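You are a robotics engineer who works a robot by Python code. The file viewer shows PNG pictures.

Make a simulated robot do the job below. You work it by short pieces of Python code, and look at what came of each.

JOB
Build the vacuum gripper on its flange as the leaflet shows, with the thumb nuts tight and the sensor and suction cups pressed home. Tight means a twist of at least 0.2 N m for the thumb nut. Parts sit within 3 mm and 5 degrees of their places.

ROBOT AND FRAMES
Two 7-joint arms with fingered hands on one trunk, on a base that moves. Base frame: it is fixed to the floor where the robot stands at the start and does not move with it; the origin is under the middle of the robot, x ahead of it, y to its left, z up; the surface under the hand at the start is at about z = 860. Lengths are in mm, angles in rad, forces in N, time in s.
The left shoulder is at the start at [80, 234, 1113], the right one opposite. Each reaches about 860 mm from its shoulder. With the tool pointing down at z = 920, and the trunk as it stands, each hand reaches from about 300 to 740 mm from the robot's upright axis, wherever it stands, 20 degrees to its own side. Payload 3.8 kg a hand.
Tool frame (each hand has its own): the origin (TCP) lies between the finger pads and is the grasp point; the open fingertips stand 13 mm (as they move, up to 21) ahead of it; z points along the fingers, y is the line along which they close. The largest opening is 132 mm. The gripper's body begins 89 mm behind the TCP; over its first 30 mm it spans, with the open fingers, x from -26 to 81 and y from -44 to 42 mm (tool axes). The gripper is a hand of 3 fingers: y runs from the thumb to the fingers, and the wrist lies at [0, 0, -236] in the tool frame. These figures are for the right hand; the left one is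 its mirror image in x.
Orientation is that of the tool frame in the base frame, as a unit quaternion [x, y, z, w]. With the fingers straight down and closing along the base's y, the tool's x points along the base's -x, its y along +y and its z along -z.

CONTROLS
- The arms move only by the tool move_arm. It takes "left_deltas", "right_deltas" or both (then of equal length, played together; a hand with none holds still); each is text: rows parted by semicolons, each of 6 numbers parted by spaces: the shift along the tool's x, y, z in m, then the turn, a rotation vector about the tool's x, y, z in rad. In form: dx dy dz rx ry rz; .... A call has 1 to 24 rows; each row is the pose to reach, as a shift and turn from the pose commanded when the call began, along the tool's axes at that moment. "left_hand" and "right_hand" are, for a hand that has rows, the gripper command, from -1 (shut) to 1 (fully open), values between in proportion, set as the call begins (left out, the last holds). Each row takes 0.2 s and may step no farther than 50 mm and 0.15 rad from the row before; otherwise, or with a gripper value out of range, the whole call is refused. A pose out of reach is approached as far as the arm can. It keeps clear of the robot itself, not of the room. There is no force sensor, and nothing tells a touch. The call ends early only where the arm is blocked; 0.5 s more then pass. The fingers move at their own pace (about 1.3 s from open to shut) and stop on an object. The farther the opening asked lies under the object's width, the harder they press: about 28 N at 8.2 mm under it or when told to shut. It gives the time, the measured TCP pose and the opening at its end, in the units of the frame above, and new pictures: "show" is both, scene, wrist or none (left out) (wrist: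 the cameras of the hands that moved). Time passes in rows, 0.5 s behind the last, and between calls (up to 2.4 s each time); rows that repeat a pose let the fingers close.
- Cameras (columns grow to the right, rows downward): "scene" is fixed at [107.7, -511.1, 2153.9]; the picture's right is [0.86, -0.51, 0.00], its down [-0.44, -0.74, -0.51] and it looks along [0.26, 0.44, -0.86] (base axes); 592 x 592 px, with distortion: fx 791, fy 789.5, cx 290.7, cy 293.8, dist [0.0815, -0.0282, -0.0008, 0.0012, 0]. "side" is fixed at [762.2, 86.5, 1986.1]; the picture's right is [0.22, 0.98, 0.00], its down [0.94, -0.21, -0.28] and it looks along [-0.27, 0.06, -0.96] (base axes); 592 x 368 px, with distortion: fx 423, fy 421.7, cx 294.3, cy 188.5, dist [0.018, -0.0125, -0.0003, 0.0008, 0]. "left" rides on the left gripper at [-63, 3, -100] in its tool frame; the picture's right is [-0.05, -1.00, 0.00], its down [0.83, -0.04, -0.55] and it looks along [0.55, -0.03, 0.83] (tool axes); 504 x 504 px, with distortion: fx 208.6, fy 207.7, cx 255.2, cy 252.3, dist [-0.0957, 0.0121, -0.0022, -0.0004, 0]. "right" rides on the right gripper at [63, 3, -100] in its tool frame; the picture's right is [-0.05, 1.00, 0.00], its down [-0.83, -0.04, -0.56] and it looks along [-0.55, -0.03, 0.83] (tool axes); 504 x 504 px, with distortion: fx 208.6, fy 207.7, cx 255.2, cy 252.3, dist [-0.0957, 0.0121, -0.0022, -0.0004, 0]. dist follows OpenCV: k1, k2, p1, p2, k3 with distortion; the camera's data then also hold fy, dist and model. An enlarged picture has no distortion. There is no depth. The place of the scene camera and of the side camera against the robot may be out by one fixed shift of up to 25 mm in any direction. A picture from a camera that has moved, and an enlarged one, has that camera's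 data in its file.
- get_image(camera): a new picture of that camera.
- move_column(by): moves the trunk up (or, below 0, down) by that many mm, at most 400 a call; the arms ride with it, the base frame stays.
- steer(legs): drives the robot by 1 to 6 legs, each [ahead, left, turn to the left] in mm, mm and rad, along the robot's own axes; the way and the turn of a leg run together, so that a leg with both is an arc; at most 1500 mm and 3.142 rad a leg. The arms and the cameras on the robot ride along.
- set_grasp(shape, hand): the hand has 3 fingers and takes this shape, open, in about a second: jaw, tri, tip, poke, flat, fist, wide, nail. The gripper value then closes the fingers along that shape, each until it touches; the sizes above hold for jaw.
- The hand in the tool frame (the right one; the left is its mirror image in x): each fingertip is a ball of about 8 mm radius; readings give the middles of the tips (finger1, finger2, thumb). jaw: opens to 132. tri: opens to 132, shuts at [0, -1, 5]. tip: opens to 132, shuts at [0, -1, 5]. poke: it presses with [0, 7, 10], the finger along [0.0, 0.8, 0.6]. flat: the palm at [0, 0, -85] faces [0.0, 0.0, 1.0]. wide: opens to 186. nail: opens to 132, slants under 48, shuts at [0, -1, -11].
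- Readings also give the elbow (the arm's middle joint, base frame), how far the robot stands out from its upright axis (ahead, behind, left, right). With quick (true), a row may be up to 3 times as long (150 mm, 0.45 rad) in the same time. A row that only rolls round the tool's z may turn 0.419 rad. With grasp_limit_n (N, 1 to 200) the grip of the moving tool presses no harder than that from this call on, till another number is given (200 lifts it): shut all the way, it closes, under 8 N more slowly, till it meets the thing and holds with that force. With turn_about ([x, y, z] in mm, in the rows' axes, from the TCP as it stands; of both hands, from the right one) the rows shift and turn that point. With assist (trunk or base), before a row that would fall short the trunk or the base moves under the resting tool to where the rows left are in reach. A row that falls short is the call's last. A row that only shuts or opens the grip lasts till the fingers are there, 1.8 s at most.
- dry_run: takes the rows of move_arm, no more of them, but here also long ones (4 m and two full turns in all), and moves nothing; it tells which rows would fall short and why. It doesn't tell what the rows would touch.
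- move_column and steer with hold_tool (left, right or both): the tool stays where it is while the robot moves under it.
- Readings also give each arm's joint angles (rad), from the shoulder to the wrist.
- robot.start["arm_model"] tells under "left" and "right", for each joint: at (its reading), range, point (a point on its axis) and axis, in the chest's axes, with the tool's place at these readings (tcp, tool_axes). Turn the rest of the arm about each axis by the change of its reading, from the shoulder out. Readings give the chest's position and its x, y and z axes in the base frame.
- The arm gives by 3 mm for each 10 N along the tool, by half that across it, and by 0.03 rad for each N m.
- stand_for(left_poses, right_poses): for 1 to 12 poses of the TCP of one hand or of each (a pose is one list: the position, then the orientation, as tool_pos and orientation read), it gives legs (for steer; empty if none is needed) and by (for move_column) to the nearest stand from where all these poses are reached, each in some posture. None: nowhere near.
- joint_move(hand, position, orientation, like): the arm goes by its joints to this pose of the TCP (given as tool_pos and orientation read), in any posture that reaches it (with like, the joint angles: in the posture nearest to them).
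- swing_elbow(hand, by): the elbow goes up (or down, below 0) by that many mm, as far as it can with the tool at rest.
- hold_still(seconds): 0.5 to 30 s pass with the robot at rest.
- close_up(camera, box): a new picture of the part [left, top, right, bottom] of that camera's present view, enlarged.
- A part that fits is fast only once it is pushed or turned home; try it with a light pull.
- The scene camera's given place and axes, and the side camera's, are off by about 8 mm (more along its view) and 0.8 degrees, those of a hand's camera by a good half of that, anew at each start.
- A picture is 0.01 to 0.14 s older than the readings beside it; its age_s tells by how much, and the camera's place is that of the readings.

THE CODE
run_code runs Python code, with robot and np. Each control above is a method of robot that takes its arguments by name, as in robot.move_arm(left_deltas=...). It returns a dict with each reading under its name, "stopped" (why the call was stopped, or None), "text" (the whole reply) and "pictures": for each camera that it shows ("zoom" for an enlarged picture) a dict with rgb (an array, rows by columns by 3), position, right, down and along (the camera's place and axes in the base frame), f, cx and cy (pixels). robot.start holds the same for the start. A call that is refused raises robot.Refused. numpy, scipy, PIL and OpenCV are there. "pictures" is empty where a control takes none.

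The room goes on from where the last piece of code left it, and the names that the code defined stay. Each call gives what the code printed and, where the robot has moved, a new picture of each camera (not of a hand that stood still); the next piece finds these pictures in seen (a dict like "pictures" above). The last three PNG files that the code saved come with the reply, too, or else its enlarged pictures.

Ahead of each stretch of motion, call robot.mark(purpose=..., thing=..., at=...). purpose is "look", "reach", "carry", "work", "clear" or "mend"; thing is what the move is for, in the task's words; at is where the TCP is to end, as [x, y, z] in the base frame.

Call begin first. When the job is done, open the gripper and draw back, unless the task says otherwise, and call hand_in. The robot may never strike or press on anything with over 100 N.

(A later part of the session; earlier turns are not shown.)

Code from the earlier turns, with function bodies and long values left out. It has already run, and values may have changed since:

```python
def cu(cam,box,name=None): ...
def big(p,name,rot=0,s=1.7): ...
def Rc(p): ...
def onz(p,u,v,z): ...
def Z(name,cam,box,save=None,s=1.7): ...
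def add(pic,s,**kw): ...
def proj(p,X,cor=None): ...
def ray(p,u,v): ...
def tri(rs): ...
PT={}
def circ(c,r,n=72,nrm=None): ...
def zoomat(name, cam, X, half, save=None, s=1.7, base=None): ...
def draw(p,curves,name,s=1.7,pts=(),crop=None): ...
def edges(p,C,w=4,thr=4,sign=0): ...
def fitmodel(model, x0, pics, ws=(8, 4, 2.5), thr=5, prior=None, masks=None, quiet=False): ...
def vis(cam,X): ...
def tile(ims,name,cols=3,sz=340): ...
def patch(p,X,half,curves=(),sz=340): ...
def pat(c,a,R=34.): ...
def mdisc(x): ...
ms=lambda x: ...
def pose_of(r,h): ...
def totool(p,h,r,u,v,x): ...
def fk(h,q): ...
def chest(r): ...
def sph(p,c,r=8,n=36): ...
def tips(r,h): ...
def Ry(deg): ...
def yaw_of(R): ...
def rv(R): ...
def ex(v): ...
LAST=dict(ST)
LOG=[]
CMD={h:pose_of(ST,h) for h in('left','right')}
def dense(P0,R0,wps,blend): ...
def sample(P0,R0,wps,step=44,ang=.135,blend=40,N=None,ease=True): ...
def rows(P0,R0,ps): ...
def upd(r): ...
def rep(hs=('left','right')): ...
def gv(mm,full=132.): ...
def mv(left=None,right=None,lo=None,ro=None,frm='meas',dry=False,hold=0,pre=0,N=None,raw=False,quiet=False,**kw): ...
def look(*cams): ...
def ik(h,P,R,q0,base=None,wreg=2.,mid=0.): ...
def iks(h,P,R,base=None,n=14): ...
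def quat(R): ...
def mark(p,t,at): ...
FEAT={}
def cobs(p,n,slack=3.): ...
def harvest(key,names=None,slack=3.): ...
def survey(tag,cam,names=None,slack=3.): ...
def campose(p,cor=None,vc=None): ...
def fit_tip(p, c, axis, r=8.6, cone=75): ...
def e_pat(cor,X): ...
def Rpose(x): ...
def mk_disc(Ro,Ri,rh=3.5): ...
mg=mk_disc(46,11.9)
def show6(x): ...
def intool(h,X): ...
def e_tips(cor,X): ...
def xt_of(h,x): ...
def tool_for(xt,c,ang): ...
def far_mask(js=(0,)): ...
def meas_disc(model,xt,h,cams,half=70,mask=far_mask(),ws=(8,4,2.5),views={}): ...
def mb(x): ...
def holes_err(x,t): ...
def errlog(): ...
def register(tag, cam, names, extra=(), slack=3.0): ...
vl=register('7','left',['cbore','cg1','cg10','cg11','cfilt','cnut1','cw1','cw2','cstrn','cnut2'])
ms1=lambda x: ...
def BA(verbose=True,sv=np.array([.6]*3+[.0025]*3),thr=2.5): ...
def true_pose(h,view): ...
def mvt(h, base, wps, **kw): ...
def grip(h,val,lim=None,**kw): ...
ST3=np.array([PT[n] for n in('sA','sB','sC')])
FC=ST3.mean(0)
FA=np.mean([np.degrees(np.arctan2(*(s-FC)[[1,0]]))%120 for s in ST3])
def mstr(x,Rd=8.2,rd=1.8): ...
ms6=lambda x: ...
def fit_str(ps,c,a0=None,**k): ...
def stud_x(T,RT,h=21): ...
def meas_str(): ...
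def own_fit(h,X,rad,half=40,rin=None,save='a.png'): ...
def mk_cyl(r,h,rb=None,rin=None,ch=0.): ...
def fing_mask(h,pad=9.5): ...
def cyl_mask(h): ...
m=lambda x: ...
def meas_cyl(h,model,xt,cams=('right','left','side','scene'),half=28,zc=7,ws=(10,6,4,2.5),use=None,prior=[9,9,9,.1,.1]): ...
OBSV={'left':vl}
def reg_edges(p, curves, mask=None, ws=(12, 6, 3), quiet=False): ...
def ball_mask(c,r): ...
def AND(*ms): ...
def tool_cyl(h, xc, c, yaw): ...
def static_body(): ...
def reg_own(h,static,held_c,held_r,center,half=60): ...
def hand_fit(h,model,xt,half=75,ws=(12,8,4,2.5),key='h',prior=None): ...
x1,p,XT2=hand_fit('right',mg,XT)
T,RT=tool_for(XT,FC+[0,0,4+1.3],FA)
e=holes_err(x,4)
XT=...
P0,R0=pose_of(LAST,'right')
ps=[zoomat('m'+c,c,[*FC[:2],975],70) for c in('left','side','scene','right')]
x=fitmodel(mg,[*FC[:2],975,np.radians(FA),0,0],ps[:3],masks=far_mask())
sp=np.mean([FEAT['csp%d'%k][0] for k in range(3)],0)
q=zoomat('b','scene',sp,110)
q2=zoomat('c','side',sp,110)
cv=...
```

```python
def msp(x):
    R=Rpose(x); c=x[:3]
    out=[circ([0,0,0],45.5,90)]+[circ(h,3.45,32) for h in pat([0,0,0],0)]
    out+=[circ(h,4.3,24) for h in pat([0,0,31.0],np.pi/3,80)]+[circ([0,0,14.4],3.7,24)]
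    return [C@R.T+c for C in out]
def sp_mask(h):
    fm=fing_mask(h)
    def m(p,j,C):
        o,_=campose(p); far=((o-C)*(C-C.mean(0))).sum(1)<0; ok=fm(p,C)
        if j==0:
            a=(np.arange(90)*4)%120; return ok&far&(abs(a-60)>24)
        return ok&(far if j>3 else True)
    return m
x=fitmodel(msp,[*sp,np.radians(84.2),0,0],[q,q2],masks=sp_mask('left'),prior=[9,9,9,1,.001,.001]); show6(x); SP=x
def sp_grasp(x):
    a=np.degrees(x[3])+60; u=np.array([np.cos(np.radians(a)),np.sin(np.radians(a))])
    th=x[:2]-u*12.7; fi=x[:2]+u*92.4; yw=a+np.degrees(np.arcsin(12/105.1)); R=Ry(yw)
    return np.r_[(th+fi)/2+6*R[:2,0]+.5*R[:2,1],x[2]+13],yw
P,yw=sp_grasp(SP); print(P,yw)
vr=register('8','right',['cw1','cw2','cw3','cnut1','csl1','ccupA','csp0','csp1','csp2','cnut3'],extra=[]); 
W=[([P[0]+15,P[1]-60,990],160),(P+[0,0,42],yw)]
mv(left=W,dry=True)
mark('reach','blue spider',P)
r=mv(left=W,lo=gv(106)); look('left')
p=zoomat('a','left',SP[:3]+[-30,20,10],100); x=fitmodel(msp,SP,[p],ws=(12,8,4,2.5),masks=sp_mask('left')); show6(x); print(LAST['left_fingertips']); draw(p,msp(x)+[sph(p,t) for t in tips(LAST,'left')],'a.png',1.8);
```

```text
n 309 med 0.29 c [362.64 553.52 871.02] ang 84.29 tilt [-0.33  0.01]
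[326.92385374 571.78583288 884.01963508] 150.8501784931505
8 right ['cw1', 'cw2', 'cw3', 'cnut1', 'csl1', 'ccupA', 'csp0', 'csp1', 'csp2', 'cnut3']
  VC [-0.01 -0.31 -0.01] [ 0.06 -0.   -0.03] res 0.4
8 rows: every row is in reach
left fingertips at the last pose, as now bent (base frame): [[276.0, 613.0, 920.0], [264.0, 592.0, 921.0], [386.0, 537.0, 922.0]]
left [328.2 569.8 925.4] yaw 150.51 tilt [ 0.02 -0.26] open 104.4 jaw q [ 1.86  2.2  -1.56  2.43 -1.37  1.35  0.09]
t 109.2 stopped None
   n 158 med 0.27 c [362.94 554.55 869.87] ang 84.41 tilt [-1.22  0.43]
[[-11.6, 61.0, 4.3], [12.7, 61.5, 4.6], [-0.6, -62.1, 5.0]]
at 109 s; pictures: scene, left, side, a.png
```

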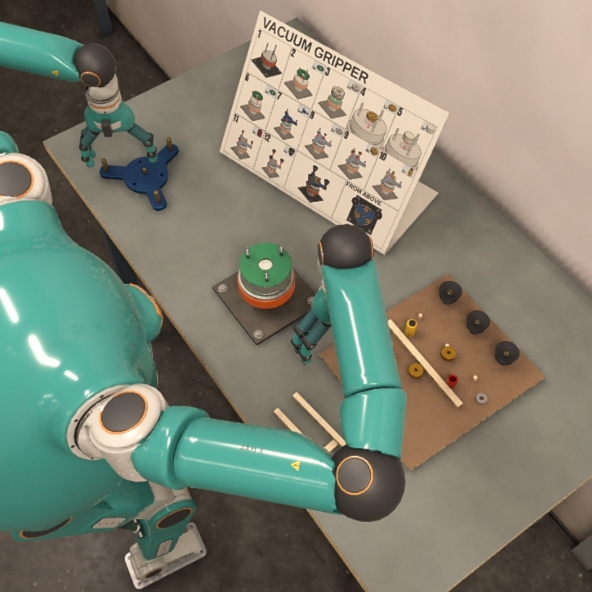

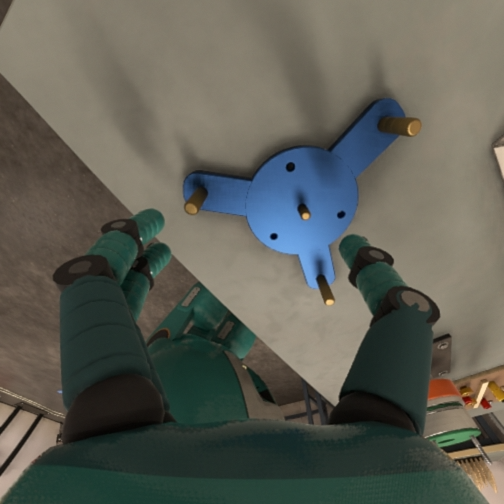

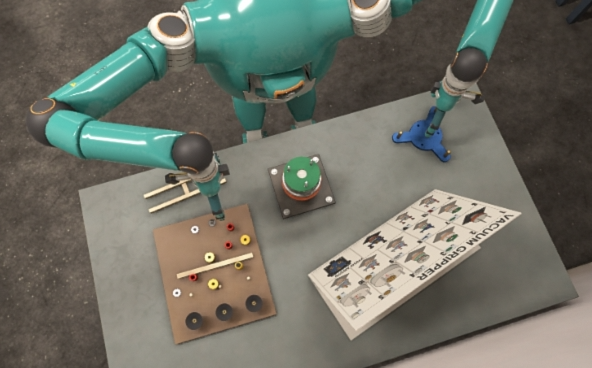

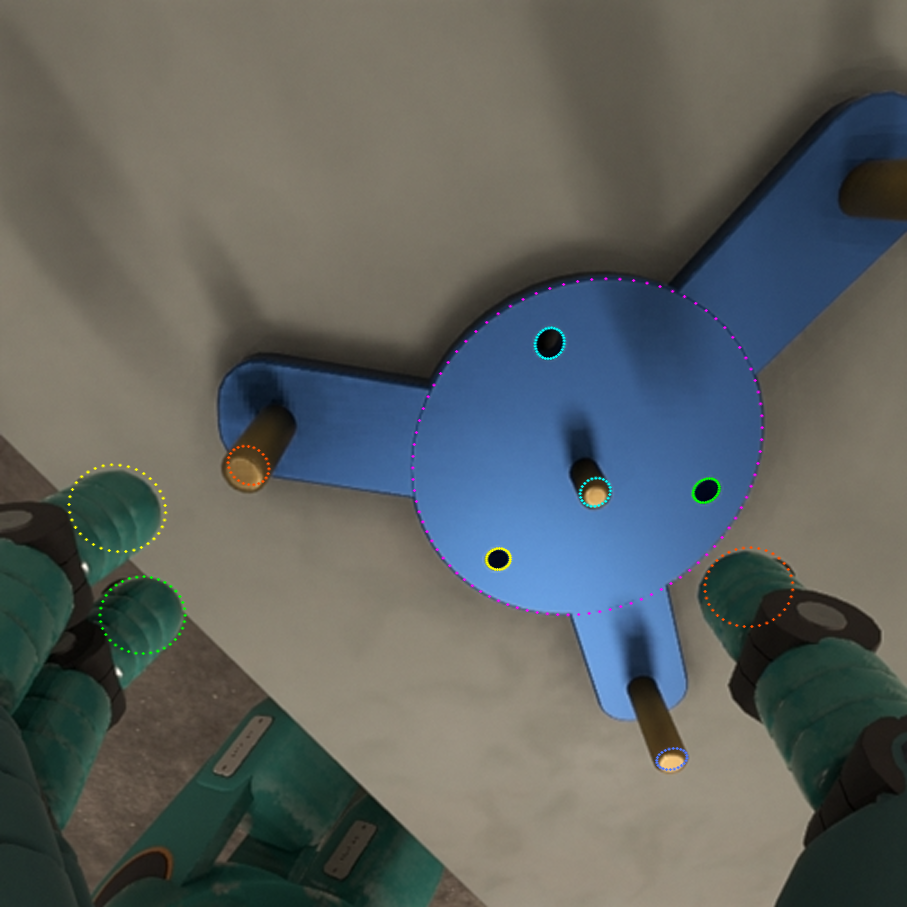

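```python
SP[4:]=0
def sp_static(x): 
    C=msp(x); return [(c,'all') for c in C[1:4]]+[(C[0],'far')]
v=reg_edges(p,sp_static(SP),fing_mask('left')); TP_=true_pose('left',v); print(TP_[0],yaw_of(TP_[1]))
r=mvt('left',TP_,[(P+[0,0,20],yw),(P,yw)],step=11,blend=5); look('left')
p=zoomat('a','left',SP[:3]+[-30,20,10],90); v=reg_edges(p,sp_static(SP),fing_mask('left')); TP_=true_pose('left',v); print(TP_[0],yaw_of(TP_[1]),P,yw)
pins=np.array([pat([*SP[:2],880],SP[3]+np.pi/3,80)[0],[*SP[:2],880]]); print((pins-TP_[0])@TP_[1],LAST['left_fingertips'])
draw(p,msp(SP),'a.png',1.8); zoomat('b','scene',P,80,'b.png');
```

```text
reg n 150 med 0.24 [0.43 1.4  0.14] [-0.04  0.05 -0.09]
[327.96994742 568.60960207 926.0251479 ] 150.40620249633167
left [326.2 573.1 884.1] yaw 150.93 tilt [-0.04 -0.16] open 104.4 jaw q [ 1.8   2.17 -1.66  2.44 -1.48  1.22  0.12]
t 110.8 stopped None
  reg n 107 med 0.2 [0.94 1.14 0.34] [ 0.06 -0.   -0.09]
[326.51031118 571.56383279 884.52793774] 150.85141336610664 [326.92385374 571.78583288 884.01963508] 150.8501784931505
[[-10.99712277  39.1418368    4.41968979]
 [ -1.86182867 -40.33468472   4.58977589]] [[-11.6, 61.0, 4.3], [12.7, 61.5, 4.6], [-0.6, -62.1, 5.0]]
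at 111 s; pictures: scene, left, side, a.png, b.png
```

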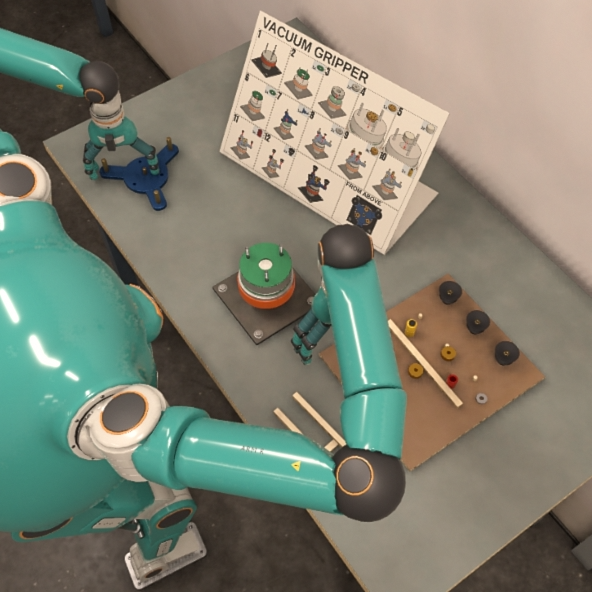

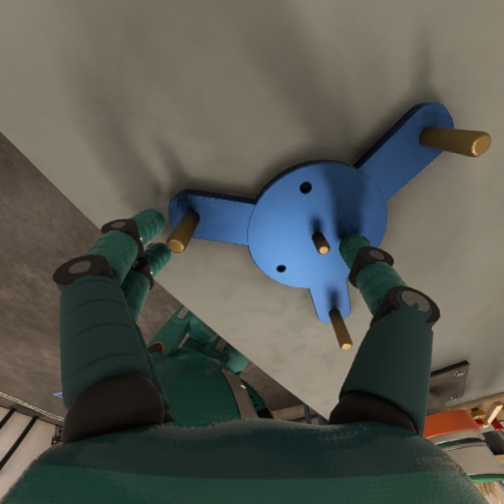

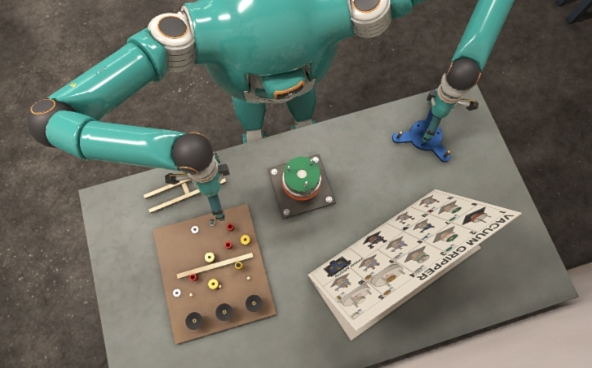

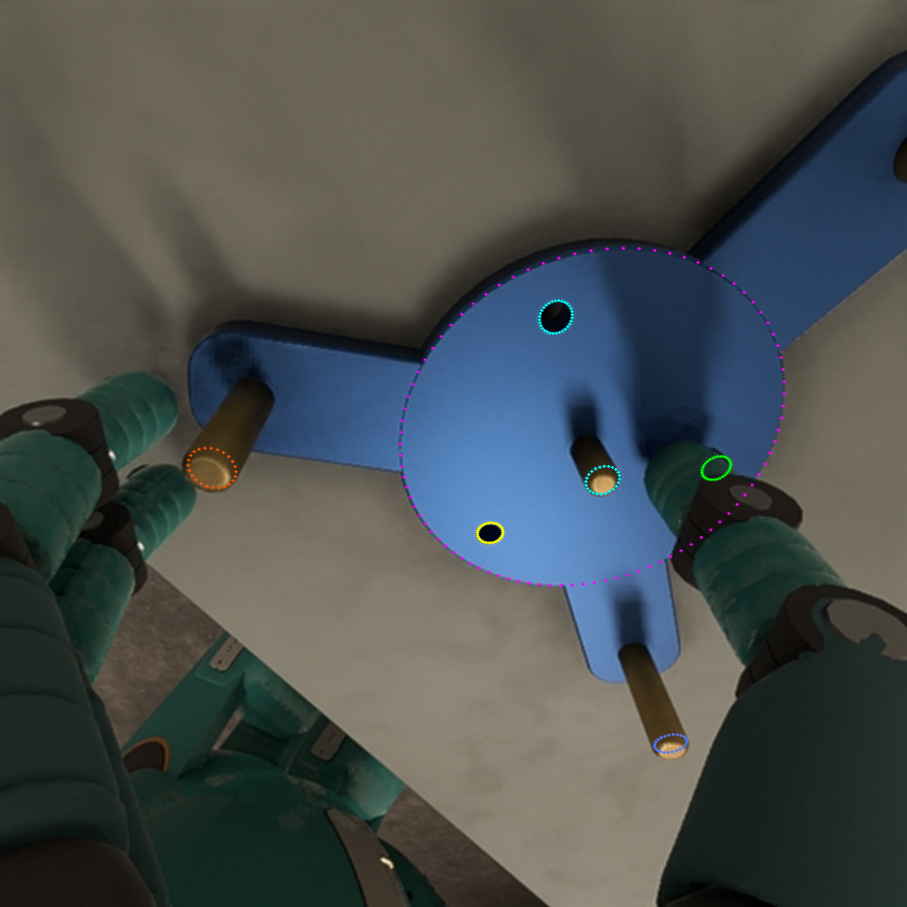

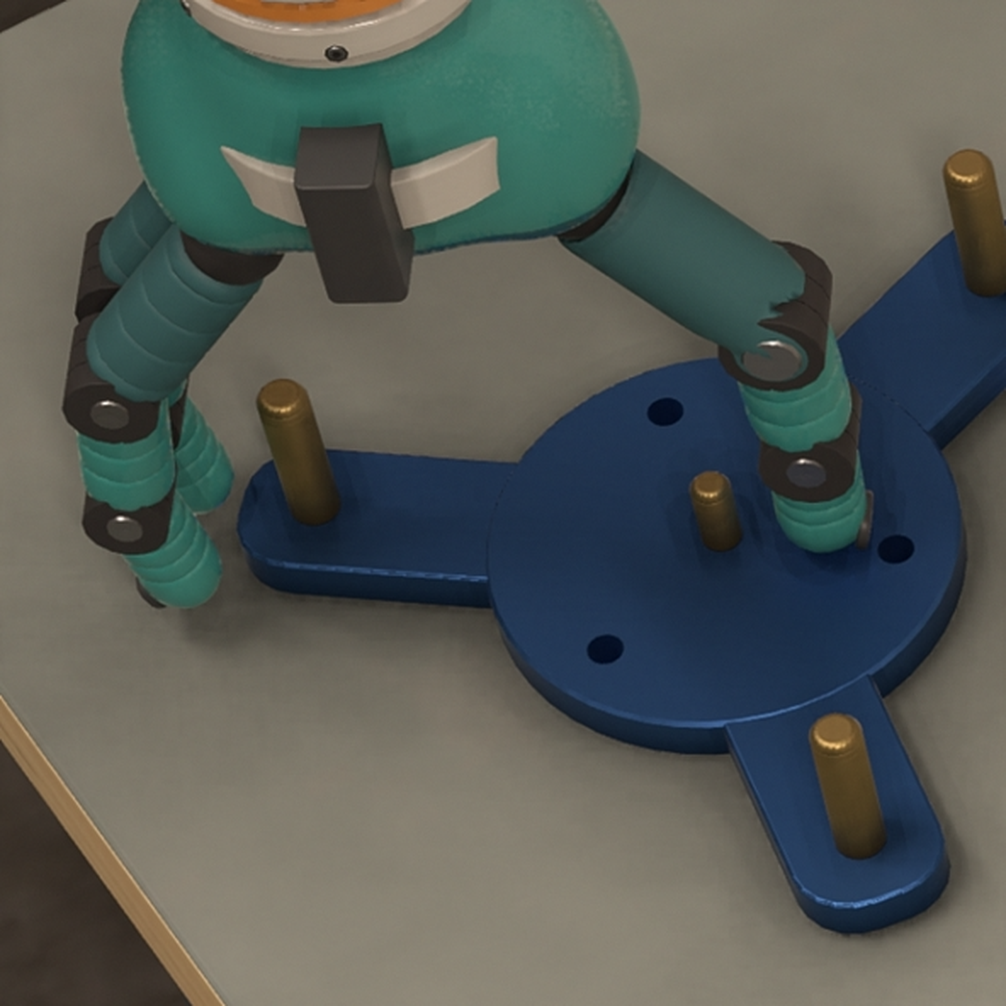

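```python
P0,R0=CMD['left']; CMD['left']=(P0,R0)
r=mv(left=[(P0+R0@[-.3,0,.8],R0)]*4,frm='cmd',raw=True,lo=gv(76),grasp_limit_n=13); print(LAST['left_fingertips'])
def meas_sp(x0,cams=('scene','side'),views={},half=100,ws=(12,8,4,2.5)):
    look('left','right'); ps=[zoomat('m'+k,k,x0[:3]+[0,0,8],half) for k in cams]
    for q in ps: q['view']=views.get(q['cam'])
    x=fitmodel(msp,x0,ps,ws=ws,masks=sp_mask('left')); show6(x); return x,ps
x,ps=meas_sp(SP); XT=xt_of('left',x); print(XT[0]); a=patch(ps[0],x[:3],100,msp(x),500)
mark('carry','blue spider',[398,170,998])
r=mv(left=[(CMD['left'][0]+[0,0,12],None)],frm='cmd',step=4); print(LAST['left_fingertips'])
def pred(h,xt):
    P,R=pose_of(LAST,h); c=P+R@xt[0]; Rw=R@xt[1]; a=np.arctan2(Rw[1,0],Rw[0,0]); t=rv(Rw@ex([0,0,-a])); return np.r_[c,a,t[:2]]
x,ps=meas_sp(pred('left',XT)); XT2=xt_of('left',x); print(XT2[0]); p=zoomat('a','left',x[:3]+[-30,20,10],90)
tile([a,patch(ps[0],x[:3],100,msp(x),500),patch(ps[1],x[:3],100,msp(x),500),p['rgb']],'a.png',2,500)
```

```text
left [325.  574.4 882.9] yaw 150.93 tilt [-0.1  -0.06] open 75.5 jaw q [ 1.8   2.17 -1.66  2.44 -1.49  1.23  0.12]
t 112.7 stopped None
[[-11.9, 48.9, 4.7], [12.2, 39.2, 5.3], [-0.2, -51.6, 4.9]]
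   n 284 med 0.28 c [362.5  553.56 871.16] ang 84.45 tilt [-0.4  0.3]
[ -0.02912568 -42.91769858  11.69949013]
left [326.7 573.8 896.4] yaw 151.08 tilt [ 0.12 -0.2 ] open 75.8 jaw q [ 1.81  2.19 -1.63  2.44 -1.45  1.26  0.1 ]
t 113.8 stopped None
[[-12.2, 47.2, 5.2], [11.8, 41.2, 4.6], [-0.8, -51.0, 3.7]]
   n 81 med 0.67 c [364.94 552.33 882.43] ang 85.97 tilt [ 8.32 -8.74]
[  0.2707392  -43.80012663  14.1239486 ]
at 114 s; pictures: scene, left, side, a.png
```

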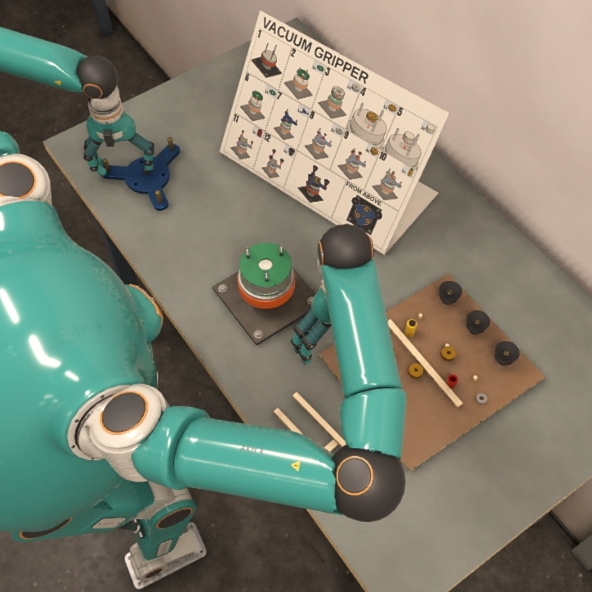

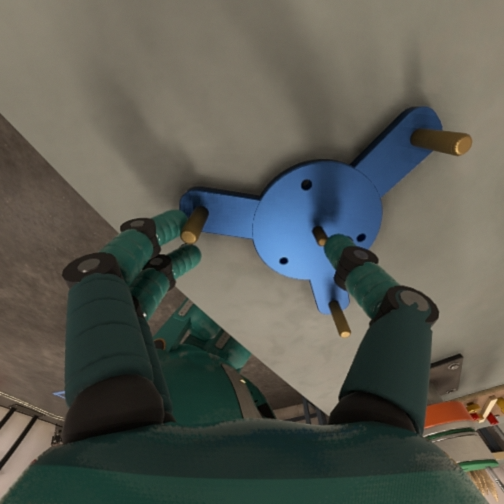

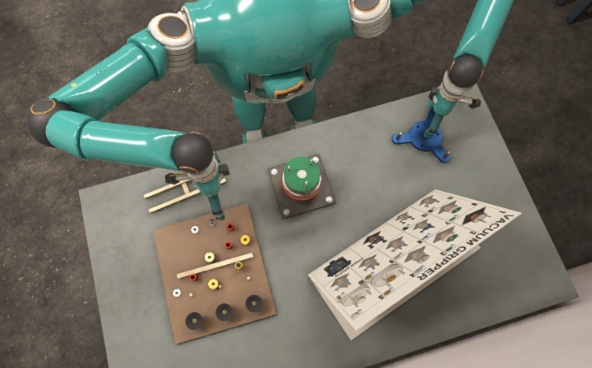

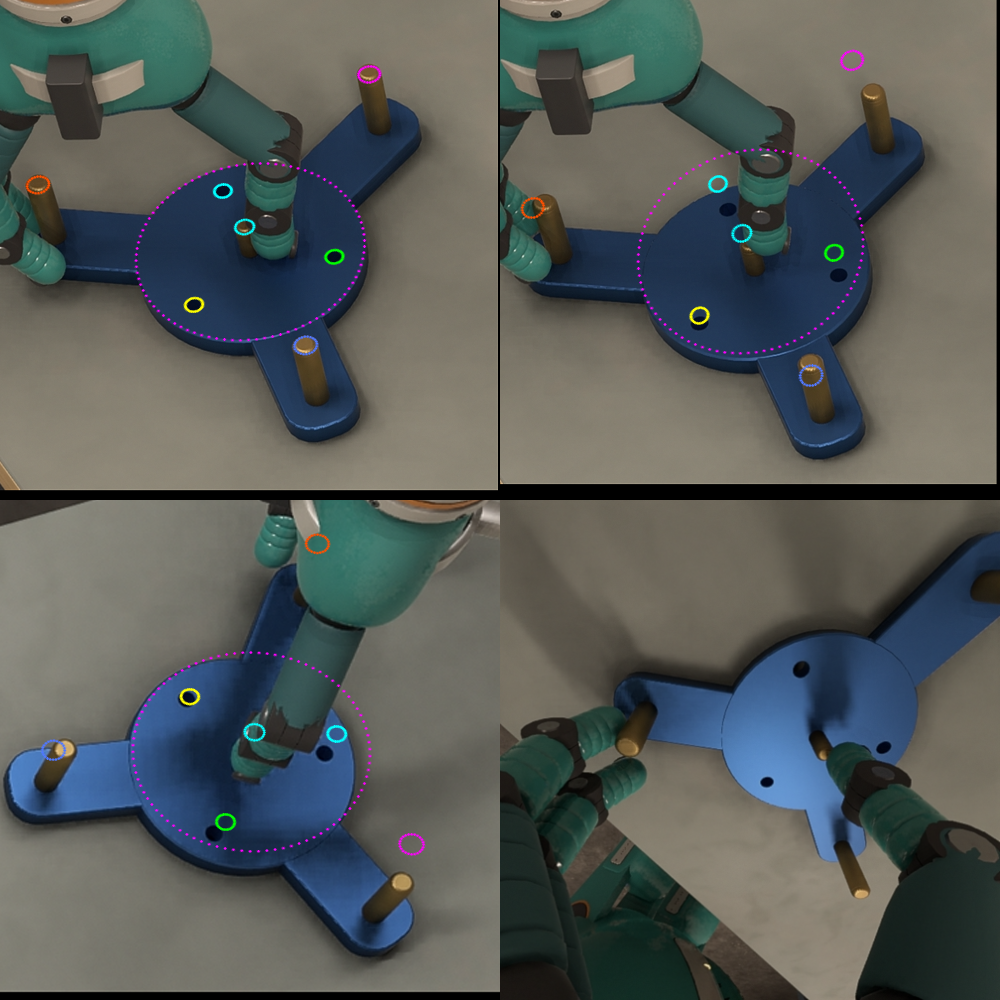

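```python
x,ps=meas_sp(SP); print(intool('left',x[:3]))
p=zoomat('a','left',x[:3]+[-30,20,10],80); v=reg_edges(p,sp_static(x),fing_mask('left')); TP_=true_pose('left',v); print(TP_[0])
pins=np.array([pat([*x[:2],880],x[3]+np.pi/3,80)[0],[*x[:2],880]]); print((pins-TP_[0])@TP_[1],LAST['left_fingertips'])
draw(p,msp(x),'a.png',1.8); q=zoomat('b','scene',pose_of(LAST,'left')[0],70,'b.png'); SP2=x
```

```text
n 278 med 0.28 c [365.   552.07 871.12] ang 84.60 tilt [-0.36  0.31]
[  0.44879639 -43.94729734  25.43240269]
  reg n 134 med 0.26 [ 0.44  0.37 -0.58] [0.24 0.1  0.31]
[326.70754244 573.34426395 897.35583621]
[[ -9.1691409   35.6331638   17.32842422]
 [  0.15141369 -43.82202596  17.3192955 ]] [[-12.2, 47.2, 5.2], [11.8, 41.2, 4.6], [-0.8, -51.0, 3.7]]
at 114 s; pictures: a.png, b.png
```

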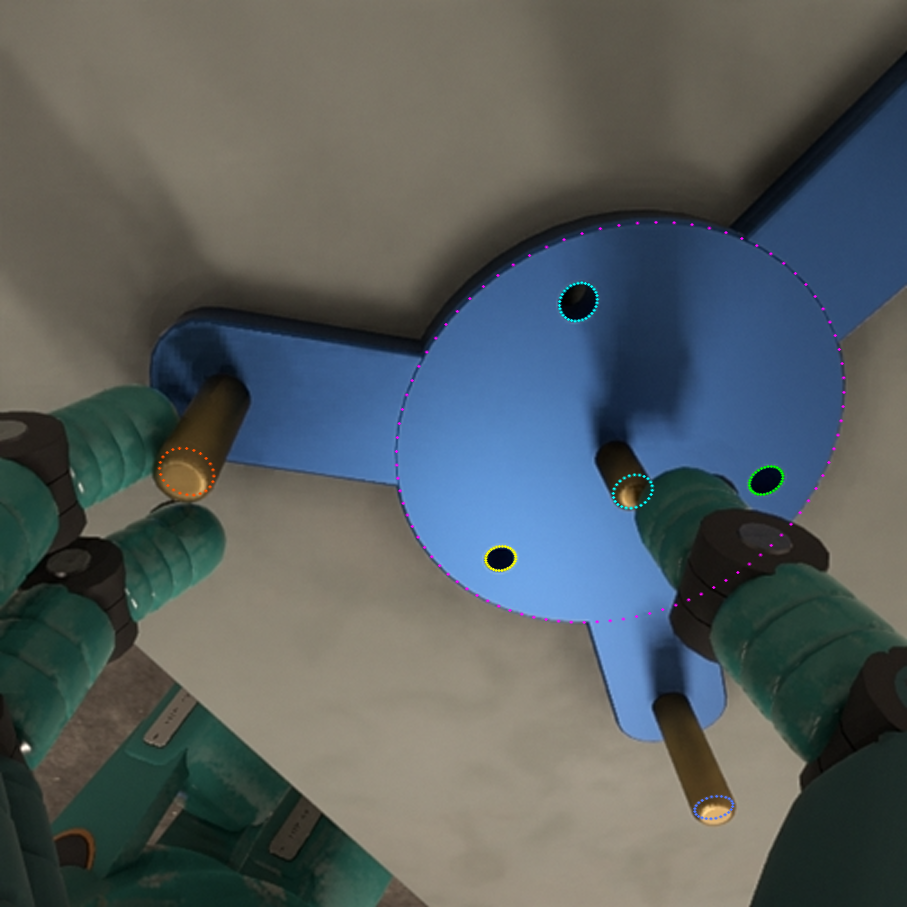

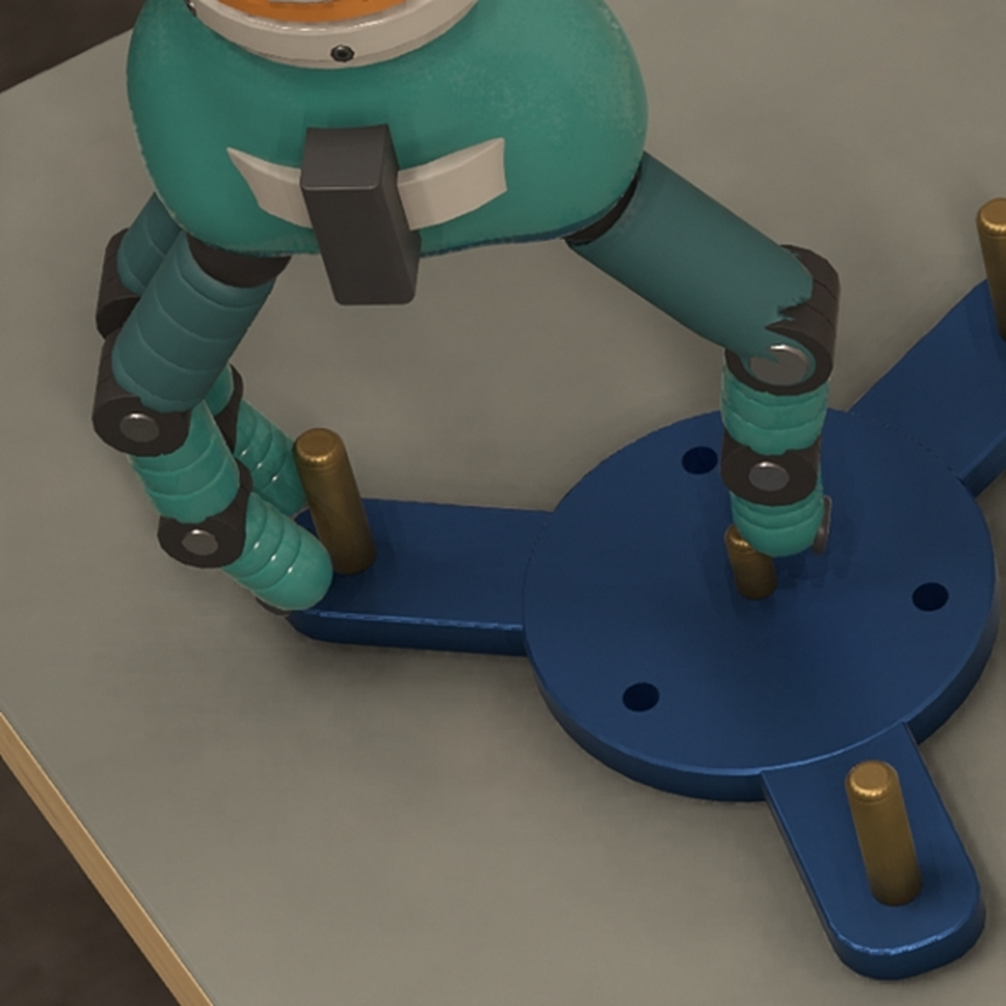

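```python
SP=SP2.copy(); SP[4:]=0; P,yw=sp_grasp(SP); P[2]-=.3
mark('mend','blue spider',P)
r=mvt('left',TP_,[(P+[0,0,12],yw),(P,yw)],lo=gv(102),pre=1,step=6,blend=2); look('left')
p=zoomat('a','left',SP[:3]+[-30,20,10],90); v=reg_edges(p,sp_static(SP),fing_mask('left')); TP_=true_pose('left',v); print(TP_[0],yaw_of(TP_[1]),P,yw)
pins=np.array([pat([*SP[:2],880],SP[3]+np.pi/3,80)[0],[*SP[:2],880]]); pt=(pins-TP_[0])@TP_[1]; print(pt)
d=np.clip((pt[:,0]-[-10.6,-1.45]).mean(),-2,2); dz=np.clip(TP_[0][2]-P[2],-2,2); print(d,dz)
if abs(d)>.7 or abs(dz)>.7:
    P0,R0=CMD['left']; r=mv(left=[(P0+R0@[d,0,dz],R0)],frm='cmd',raw=True)
grip('left',-1,20); look('left')
p=zoomat('a','left',SP[:3]+[-30,20,10],80,'a.png'); q=zoomat('b','scene',pose_of(LAST,'left')[0],70,'b.png')
```

```text
left [328.4 571.2 882.8] yaw 150.92 tilt [0.55 0.19] open 99.7 jaw q [ 1.78  2.15 -1.65  2.44 -1.5   1.21  0.14]
t 116.2 stopped None
  reg n 110 med 0.2 [-0.15  0.26  0.07] [0.21 0.   0.02]
[327.98572141 570.70826702 883.10994037] 150.94033725923492 [329.18779791 570.14063207 883.82016043] 151.15324731697015
[[-10.51394107  38.12017347   2.8946318 ]
 [ -1.67309668 -41.38823932   3.39639555]]
-0.0685188784306755 -0.7102200644585537
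left [328.2 571.2 882.8] yaw 150.92 tilt [0.55 0.19] open 99.9 jaw q [ 1.78  2.16 -1.65  2.44 -1.5   1.22  0.14]
t 116.7 stopped None
left [328.3 570.5 883.5] yaw 151.18 tilt [0.39 0.23] open 85.7 jaw q [ 1.78  2.16 -1.65  2.44 -1.5   1.22  0.14]
t 117.6 stopped None
  tips [[-12.0, 52.2, 4.4], [12.0, 46.5, 5.0], [-0.2, -54.6, 3.8]]
at 118 s; pictures: scene, left, side, a.png, b.png
```

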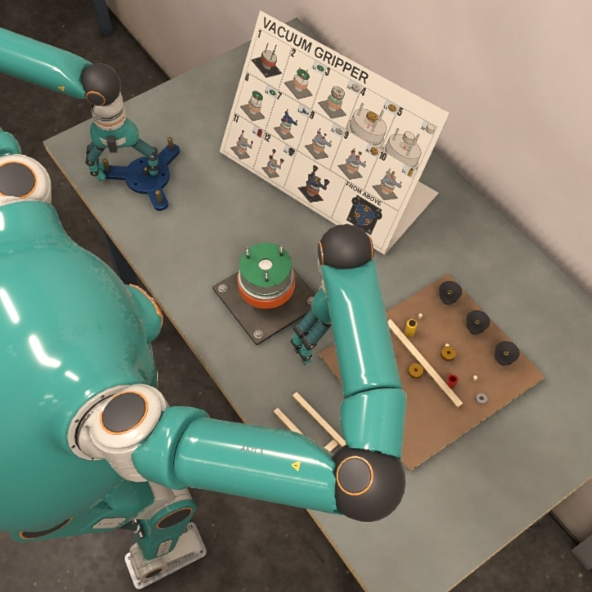

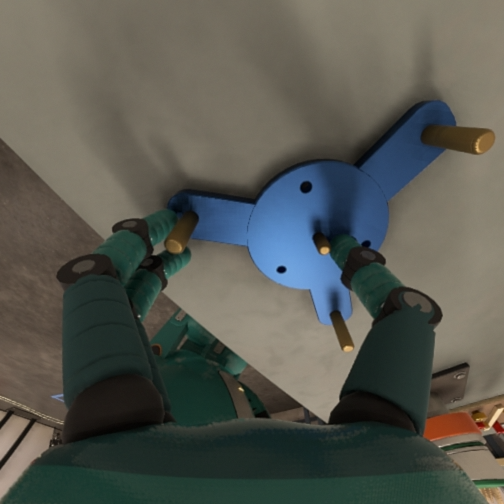

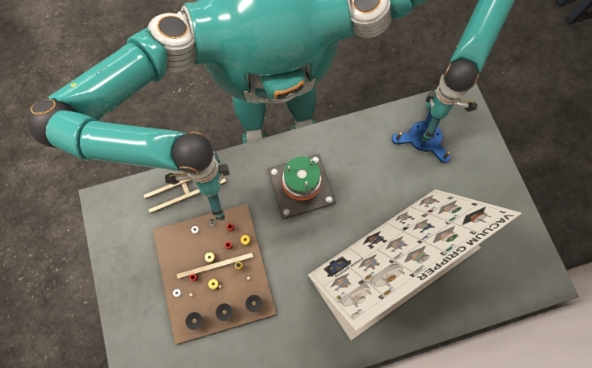

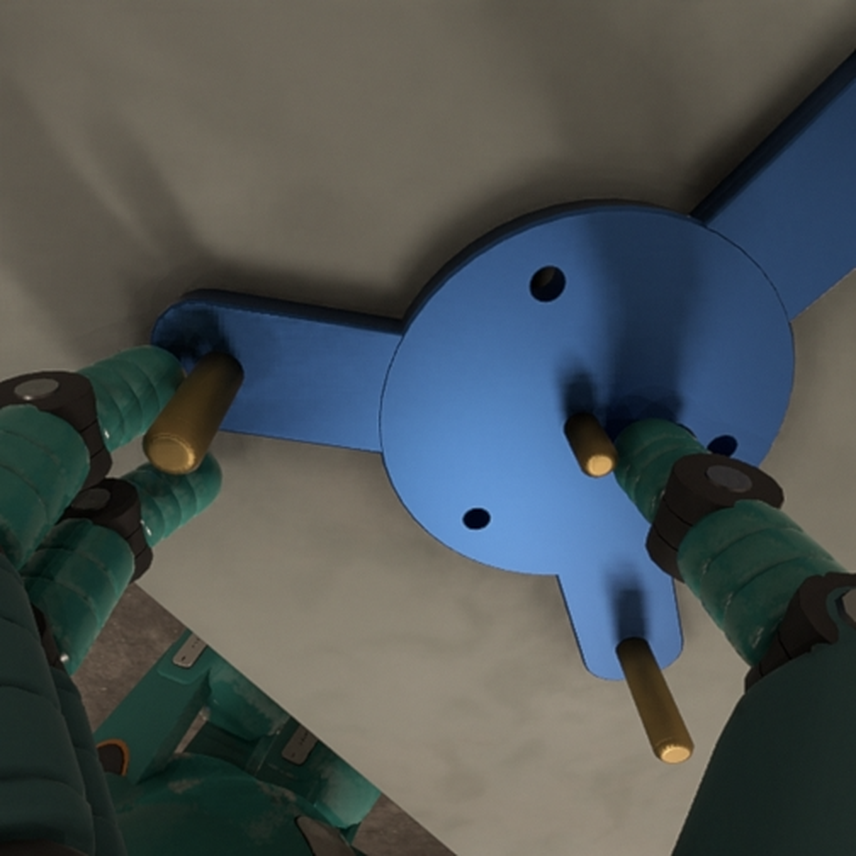

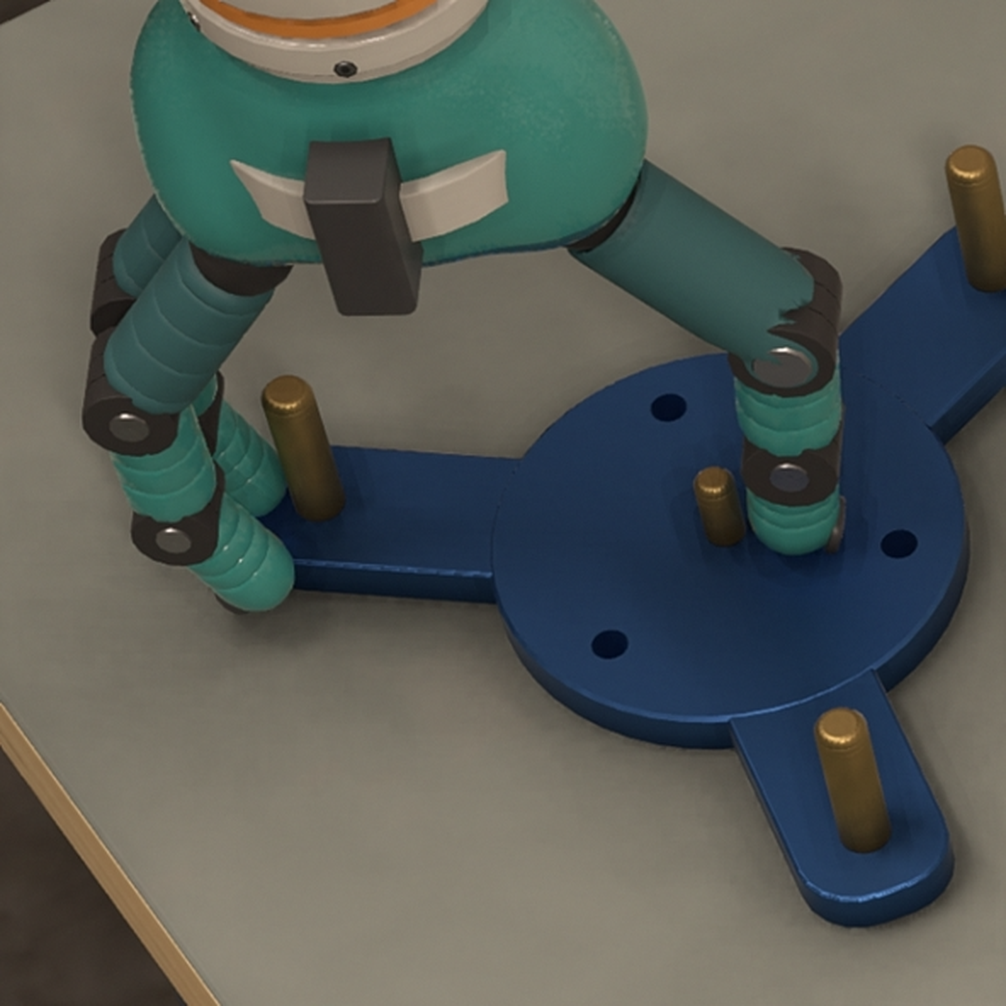

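```python
print(LOG[-1][1]['text'][:900])
look('left'); T=tips(LAST,'left')
ims=[]
for cam,k in[('left',2),('scene',2),('side',2),('left',0),('scene',0)]:
    q=zoomat('a',cam,T[k],28); ims.append(patch(q,T[k],26,[sph(q,T[k],9 if k==2 else 8)],340))
tile(ims,'a.png')
```

```text
clock: 117.6
left_tool_pos: [328.3, 570.5, 883.5]
left_orientation: [-0.509, 0.861, 0.0, 0.004]
left_opening: 85.7
left_shape: jaw
left_fingertips: [[-12.0, 52.2, 4.4], [12.0, 46.5, 5.0], [-0.2, -54.6, 3.8]]
left_joint angles: [1.785, 2.157, -1.651, 2.443, -1.499, 1.216, 0.145]
left_elbow: [85.7, 713.6, 1220.6]
right_tool_pos: [455.3, -30.5, 1034.6]
right_orientation: [0.709, -0.706, 0.001, 0.0]
right_opening: 109.3
right_shape: jaw
right_fingertips: [[11.9, 63.5, 5.3], [-12.3, 64.4, 4.8], [0.3, -65.4, 4.5]]
right_joint angles: [2.037, 1.368, -1.201, 2.059, -1.19, 1.688, 1.185]
right_elbow: [319.7, -293.3, 1226.7]
left joints allow a turn about the tool's z of: [3.142, -2.793]
trunk travel left (down, up): [-414.0, 67.0]
robot x, y, heading: [44.4, 168.8, -0.0]
stands out: [493.0, 280.0, 619.0, 529.0]
chest position: [68.5, 171.1, 1115.8]
chest axes: [[0.9288, 0.0015, -0.3706], [-0.0016,
at 118 s; pictures: a.png
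```

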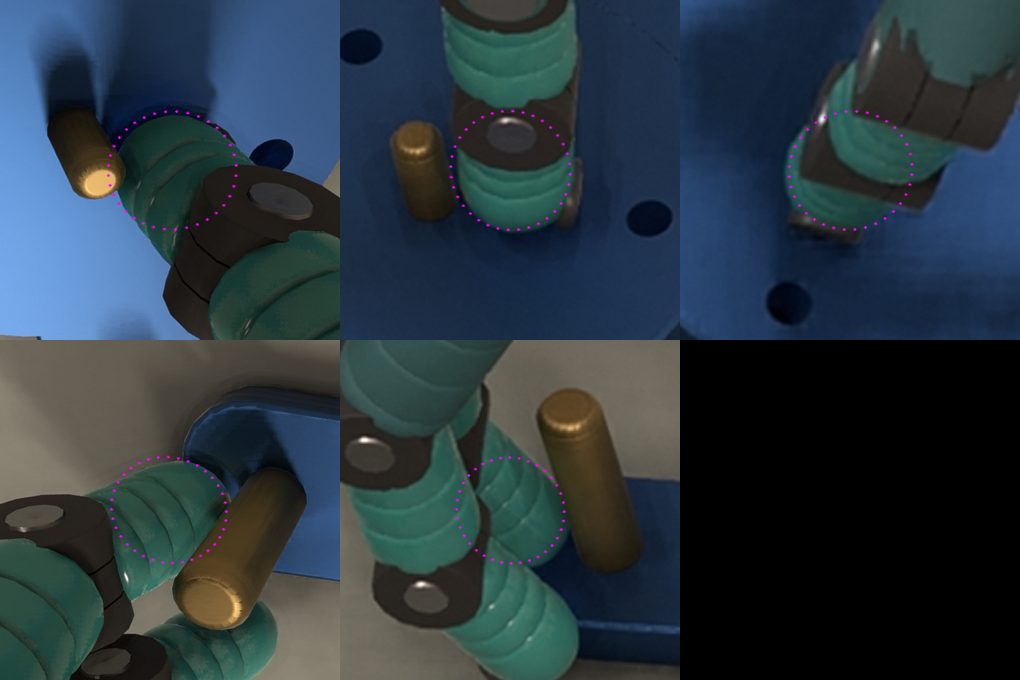

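```python
P0,R0=CMD['left']
r=mv(left=[(P0+[0,0,1.2],R0)]*7,frm='cmd',raw=True,lo=-1,grasp_limit_n=20); print(LAST['left_fingertips'])
def contacts():
    look('left'); T=tips(LAST,'left'); ims=[]
    for cam,k in[('left',2),('scene',2),('side',2),('left',0),('scene',0)]:
        q=zoomat('a',cam,T[k],28); ims.append(patch(q,T[k],26,[sph(q,T[k],9 if k==2 else 8)],340))
    tile(ims,'a.png')
contacts()
```

```text
left [328.4 570.2 884. ] yaw 150.93 tilt [0.24 0.27] open 68.4 jaw q [ 1.79  2.15 -1.65  2.44 -1.5   1.22  0.14]
t 119.5 stopped None
[[-12.0, 52.2, 4.4], [11.6, 20.4, 4.4], [0.9, -52.3, 3.8]]
at 120 s; pictures: scene, left, side, a.png
```

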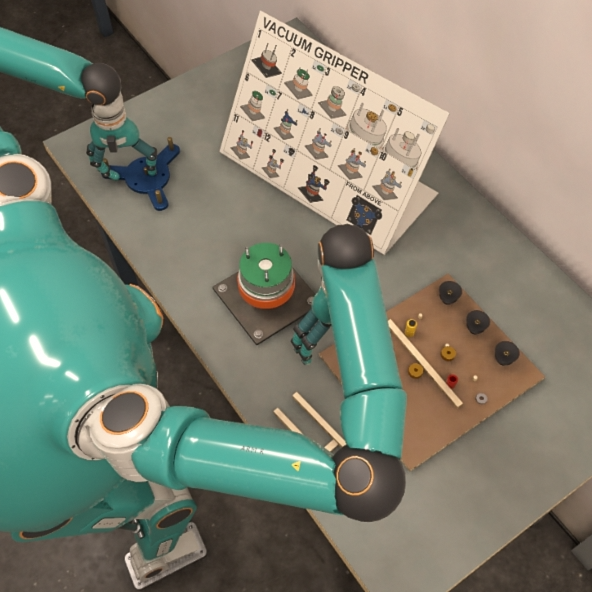

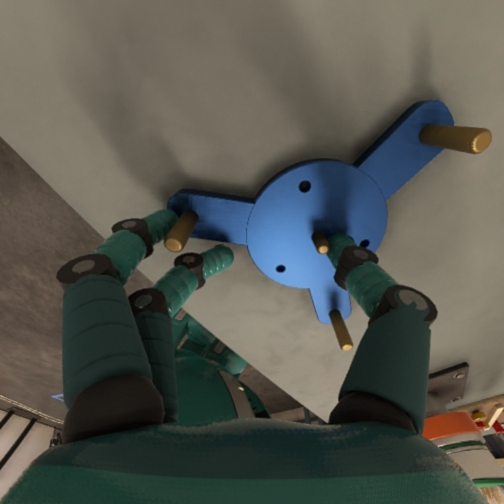

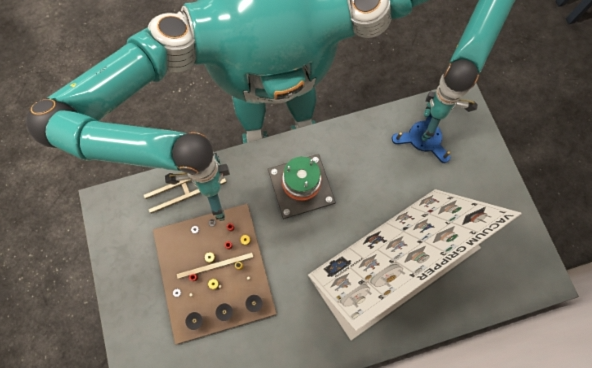

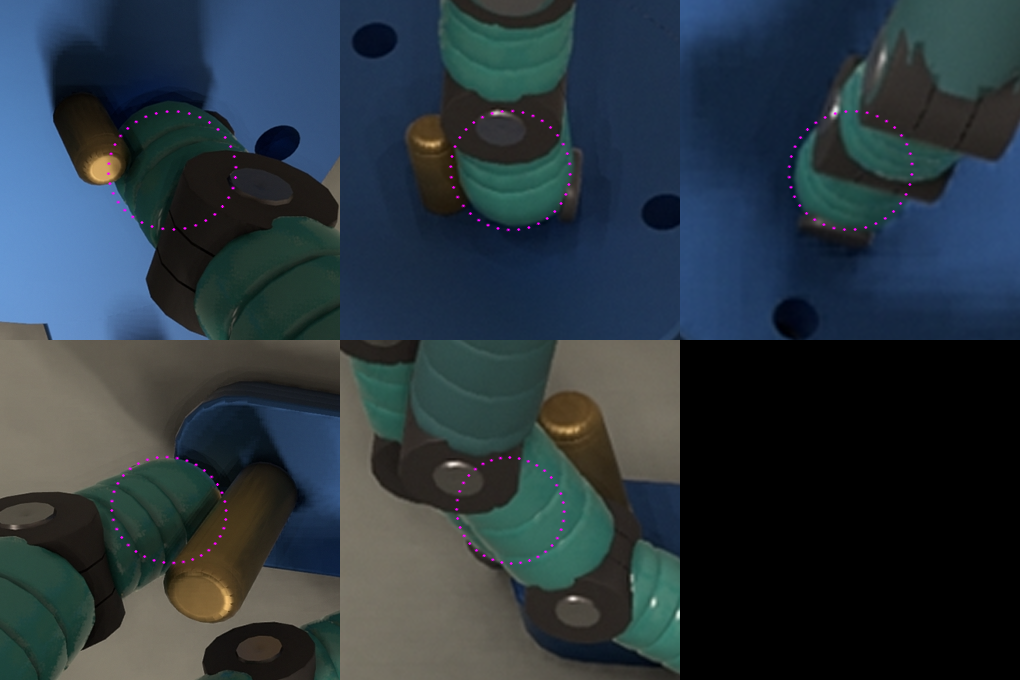

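```python
x,ps=meas_sp(SP); XT=xt_of('left',x); x00=x
mark('carry','blue spider',[398,170,998])
r=mv(left=[(CMD['left'][0]+[0,0,8],None)],frm='cmd',step=2.7); print(LAST['left_fingertips'])
x,ps=meas_sp((pred('left',XT)+np.r_[x00[:3],pred('left',XT)[3:]])/2,ws=(20,12,8,4,2.5)); XT2=xt_of('left',x); print(XT[0],XT2[0]); p=zoomat('a','left',x[:3]+[-30,20,10],90)
tile([patch(ps[0],x[:3],100,msp(x),500),patch(ps[1],x[:3],100,msp(x),500),p['rgb']],'a.png',2,500)
```

```text
n 288 med 0.3 c [364.99 552.08 871.12] ang 84.61 tilt [-0.45  0.37]
left [328.6 570.8 892.2] yaw 150.93 tilt [0.24 0.27] open 60.8 jaw q [ 1.8   2.17 -1.63  2.44 -1.47  1.24  0.14]
t 120.6 stopped None
[[-12.0, 52.2, 4.4], [12.3, 6.6, 4.4], [0.9, -52.3, 3.8]]
   n 284 med 0.29 c [364.99 552.11 871.05] ang 84.61 tilt [-0.41  0.32]
[ -1.86038071 -40.77001205  12.94408431] [ -1.22064388 -40.85773146  21.21144891]
at 121 s; pictures: scene, left, side, a.png
```

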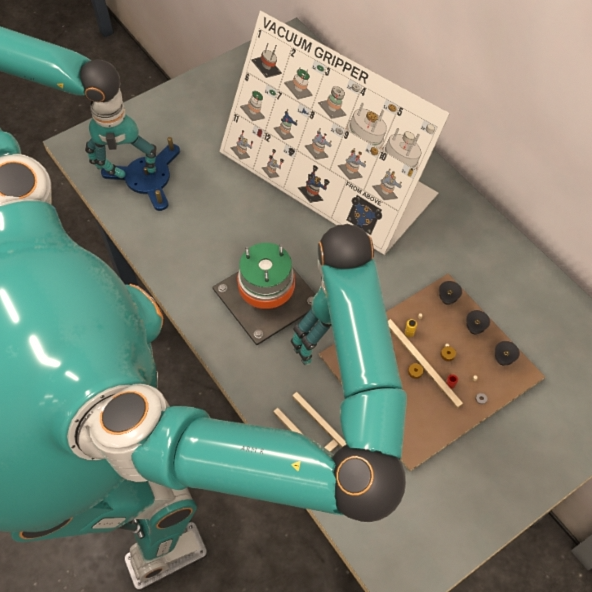

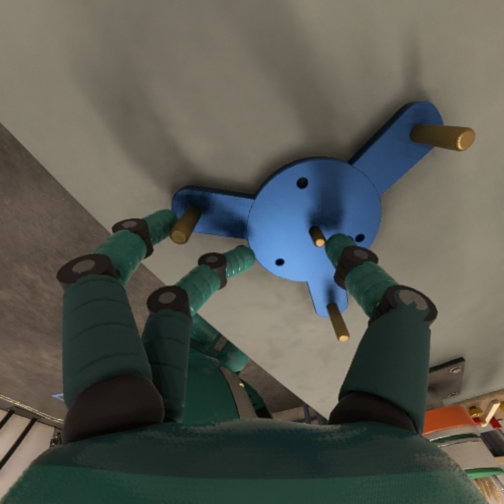

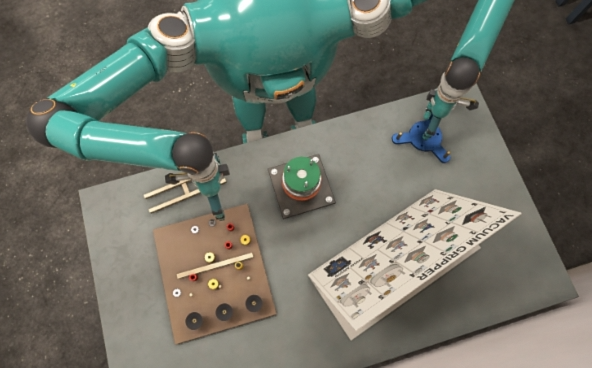

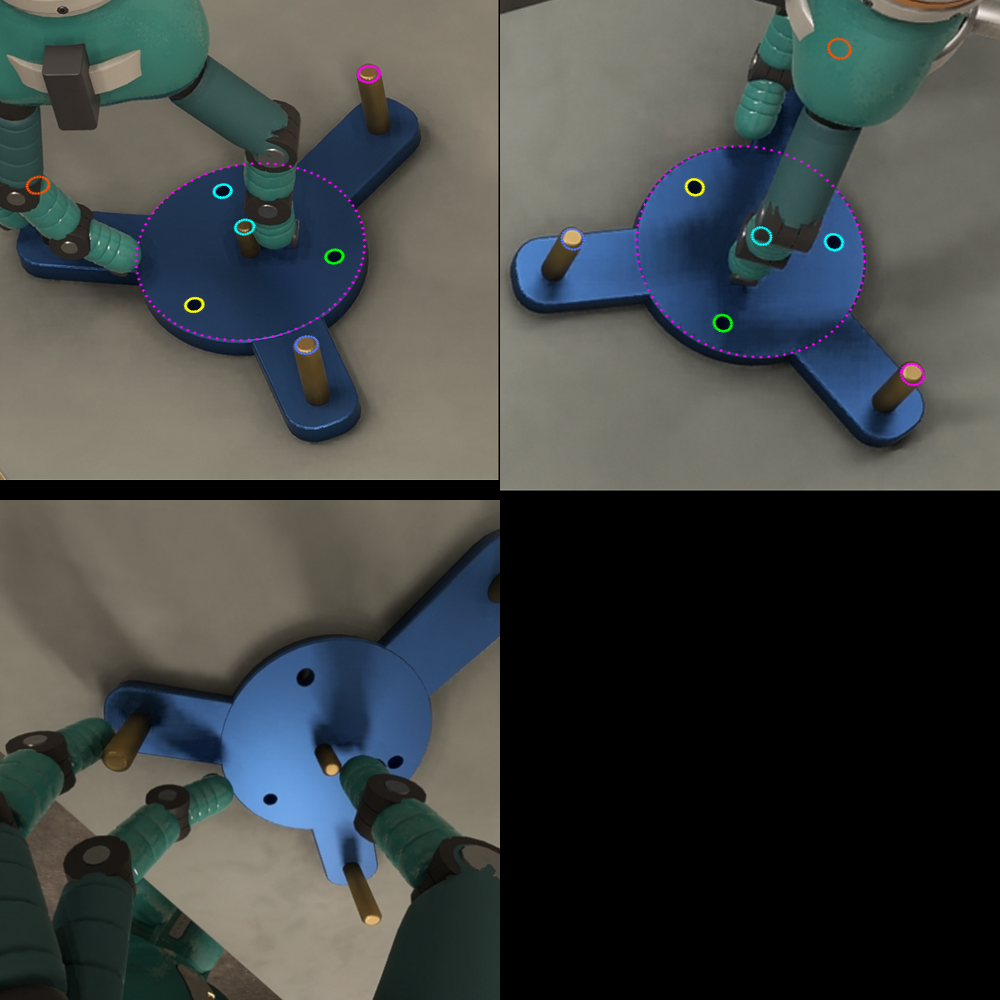

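```python
mark('mend','blue spider',[328,570,884.5])
P0,R0=CMD['left']
r=mv(left=[(P0-[0,0,4],R0)]+[(P0-[0,0,7.6],R0)]*5,frm='cmd',raw=True,lo=-1,grasp_limit_n=200); print(LAST['left_fingertips'])
contacts()
```

```text
left [331.4 569.1 889.1] yaw 150.92 tilt [0.65 0.25] open 52.3 jaw q [ 1.79  2.16 -1.63  2.44 -1.48  1.23  0.14]
t 122.0 stopped None
[[-12.0, 54.7, 4.0], [12.3, -15.9, -5.4], [0.2, -43.2, 3.4]]
at 122 s; pictures: scene, left, side, a.png
```

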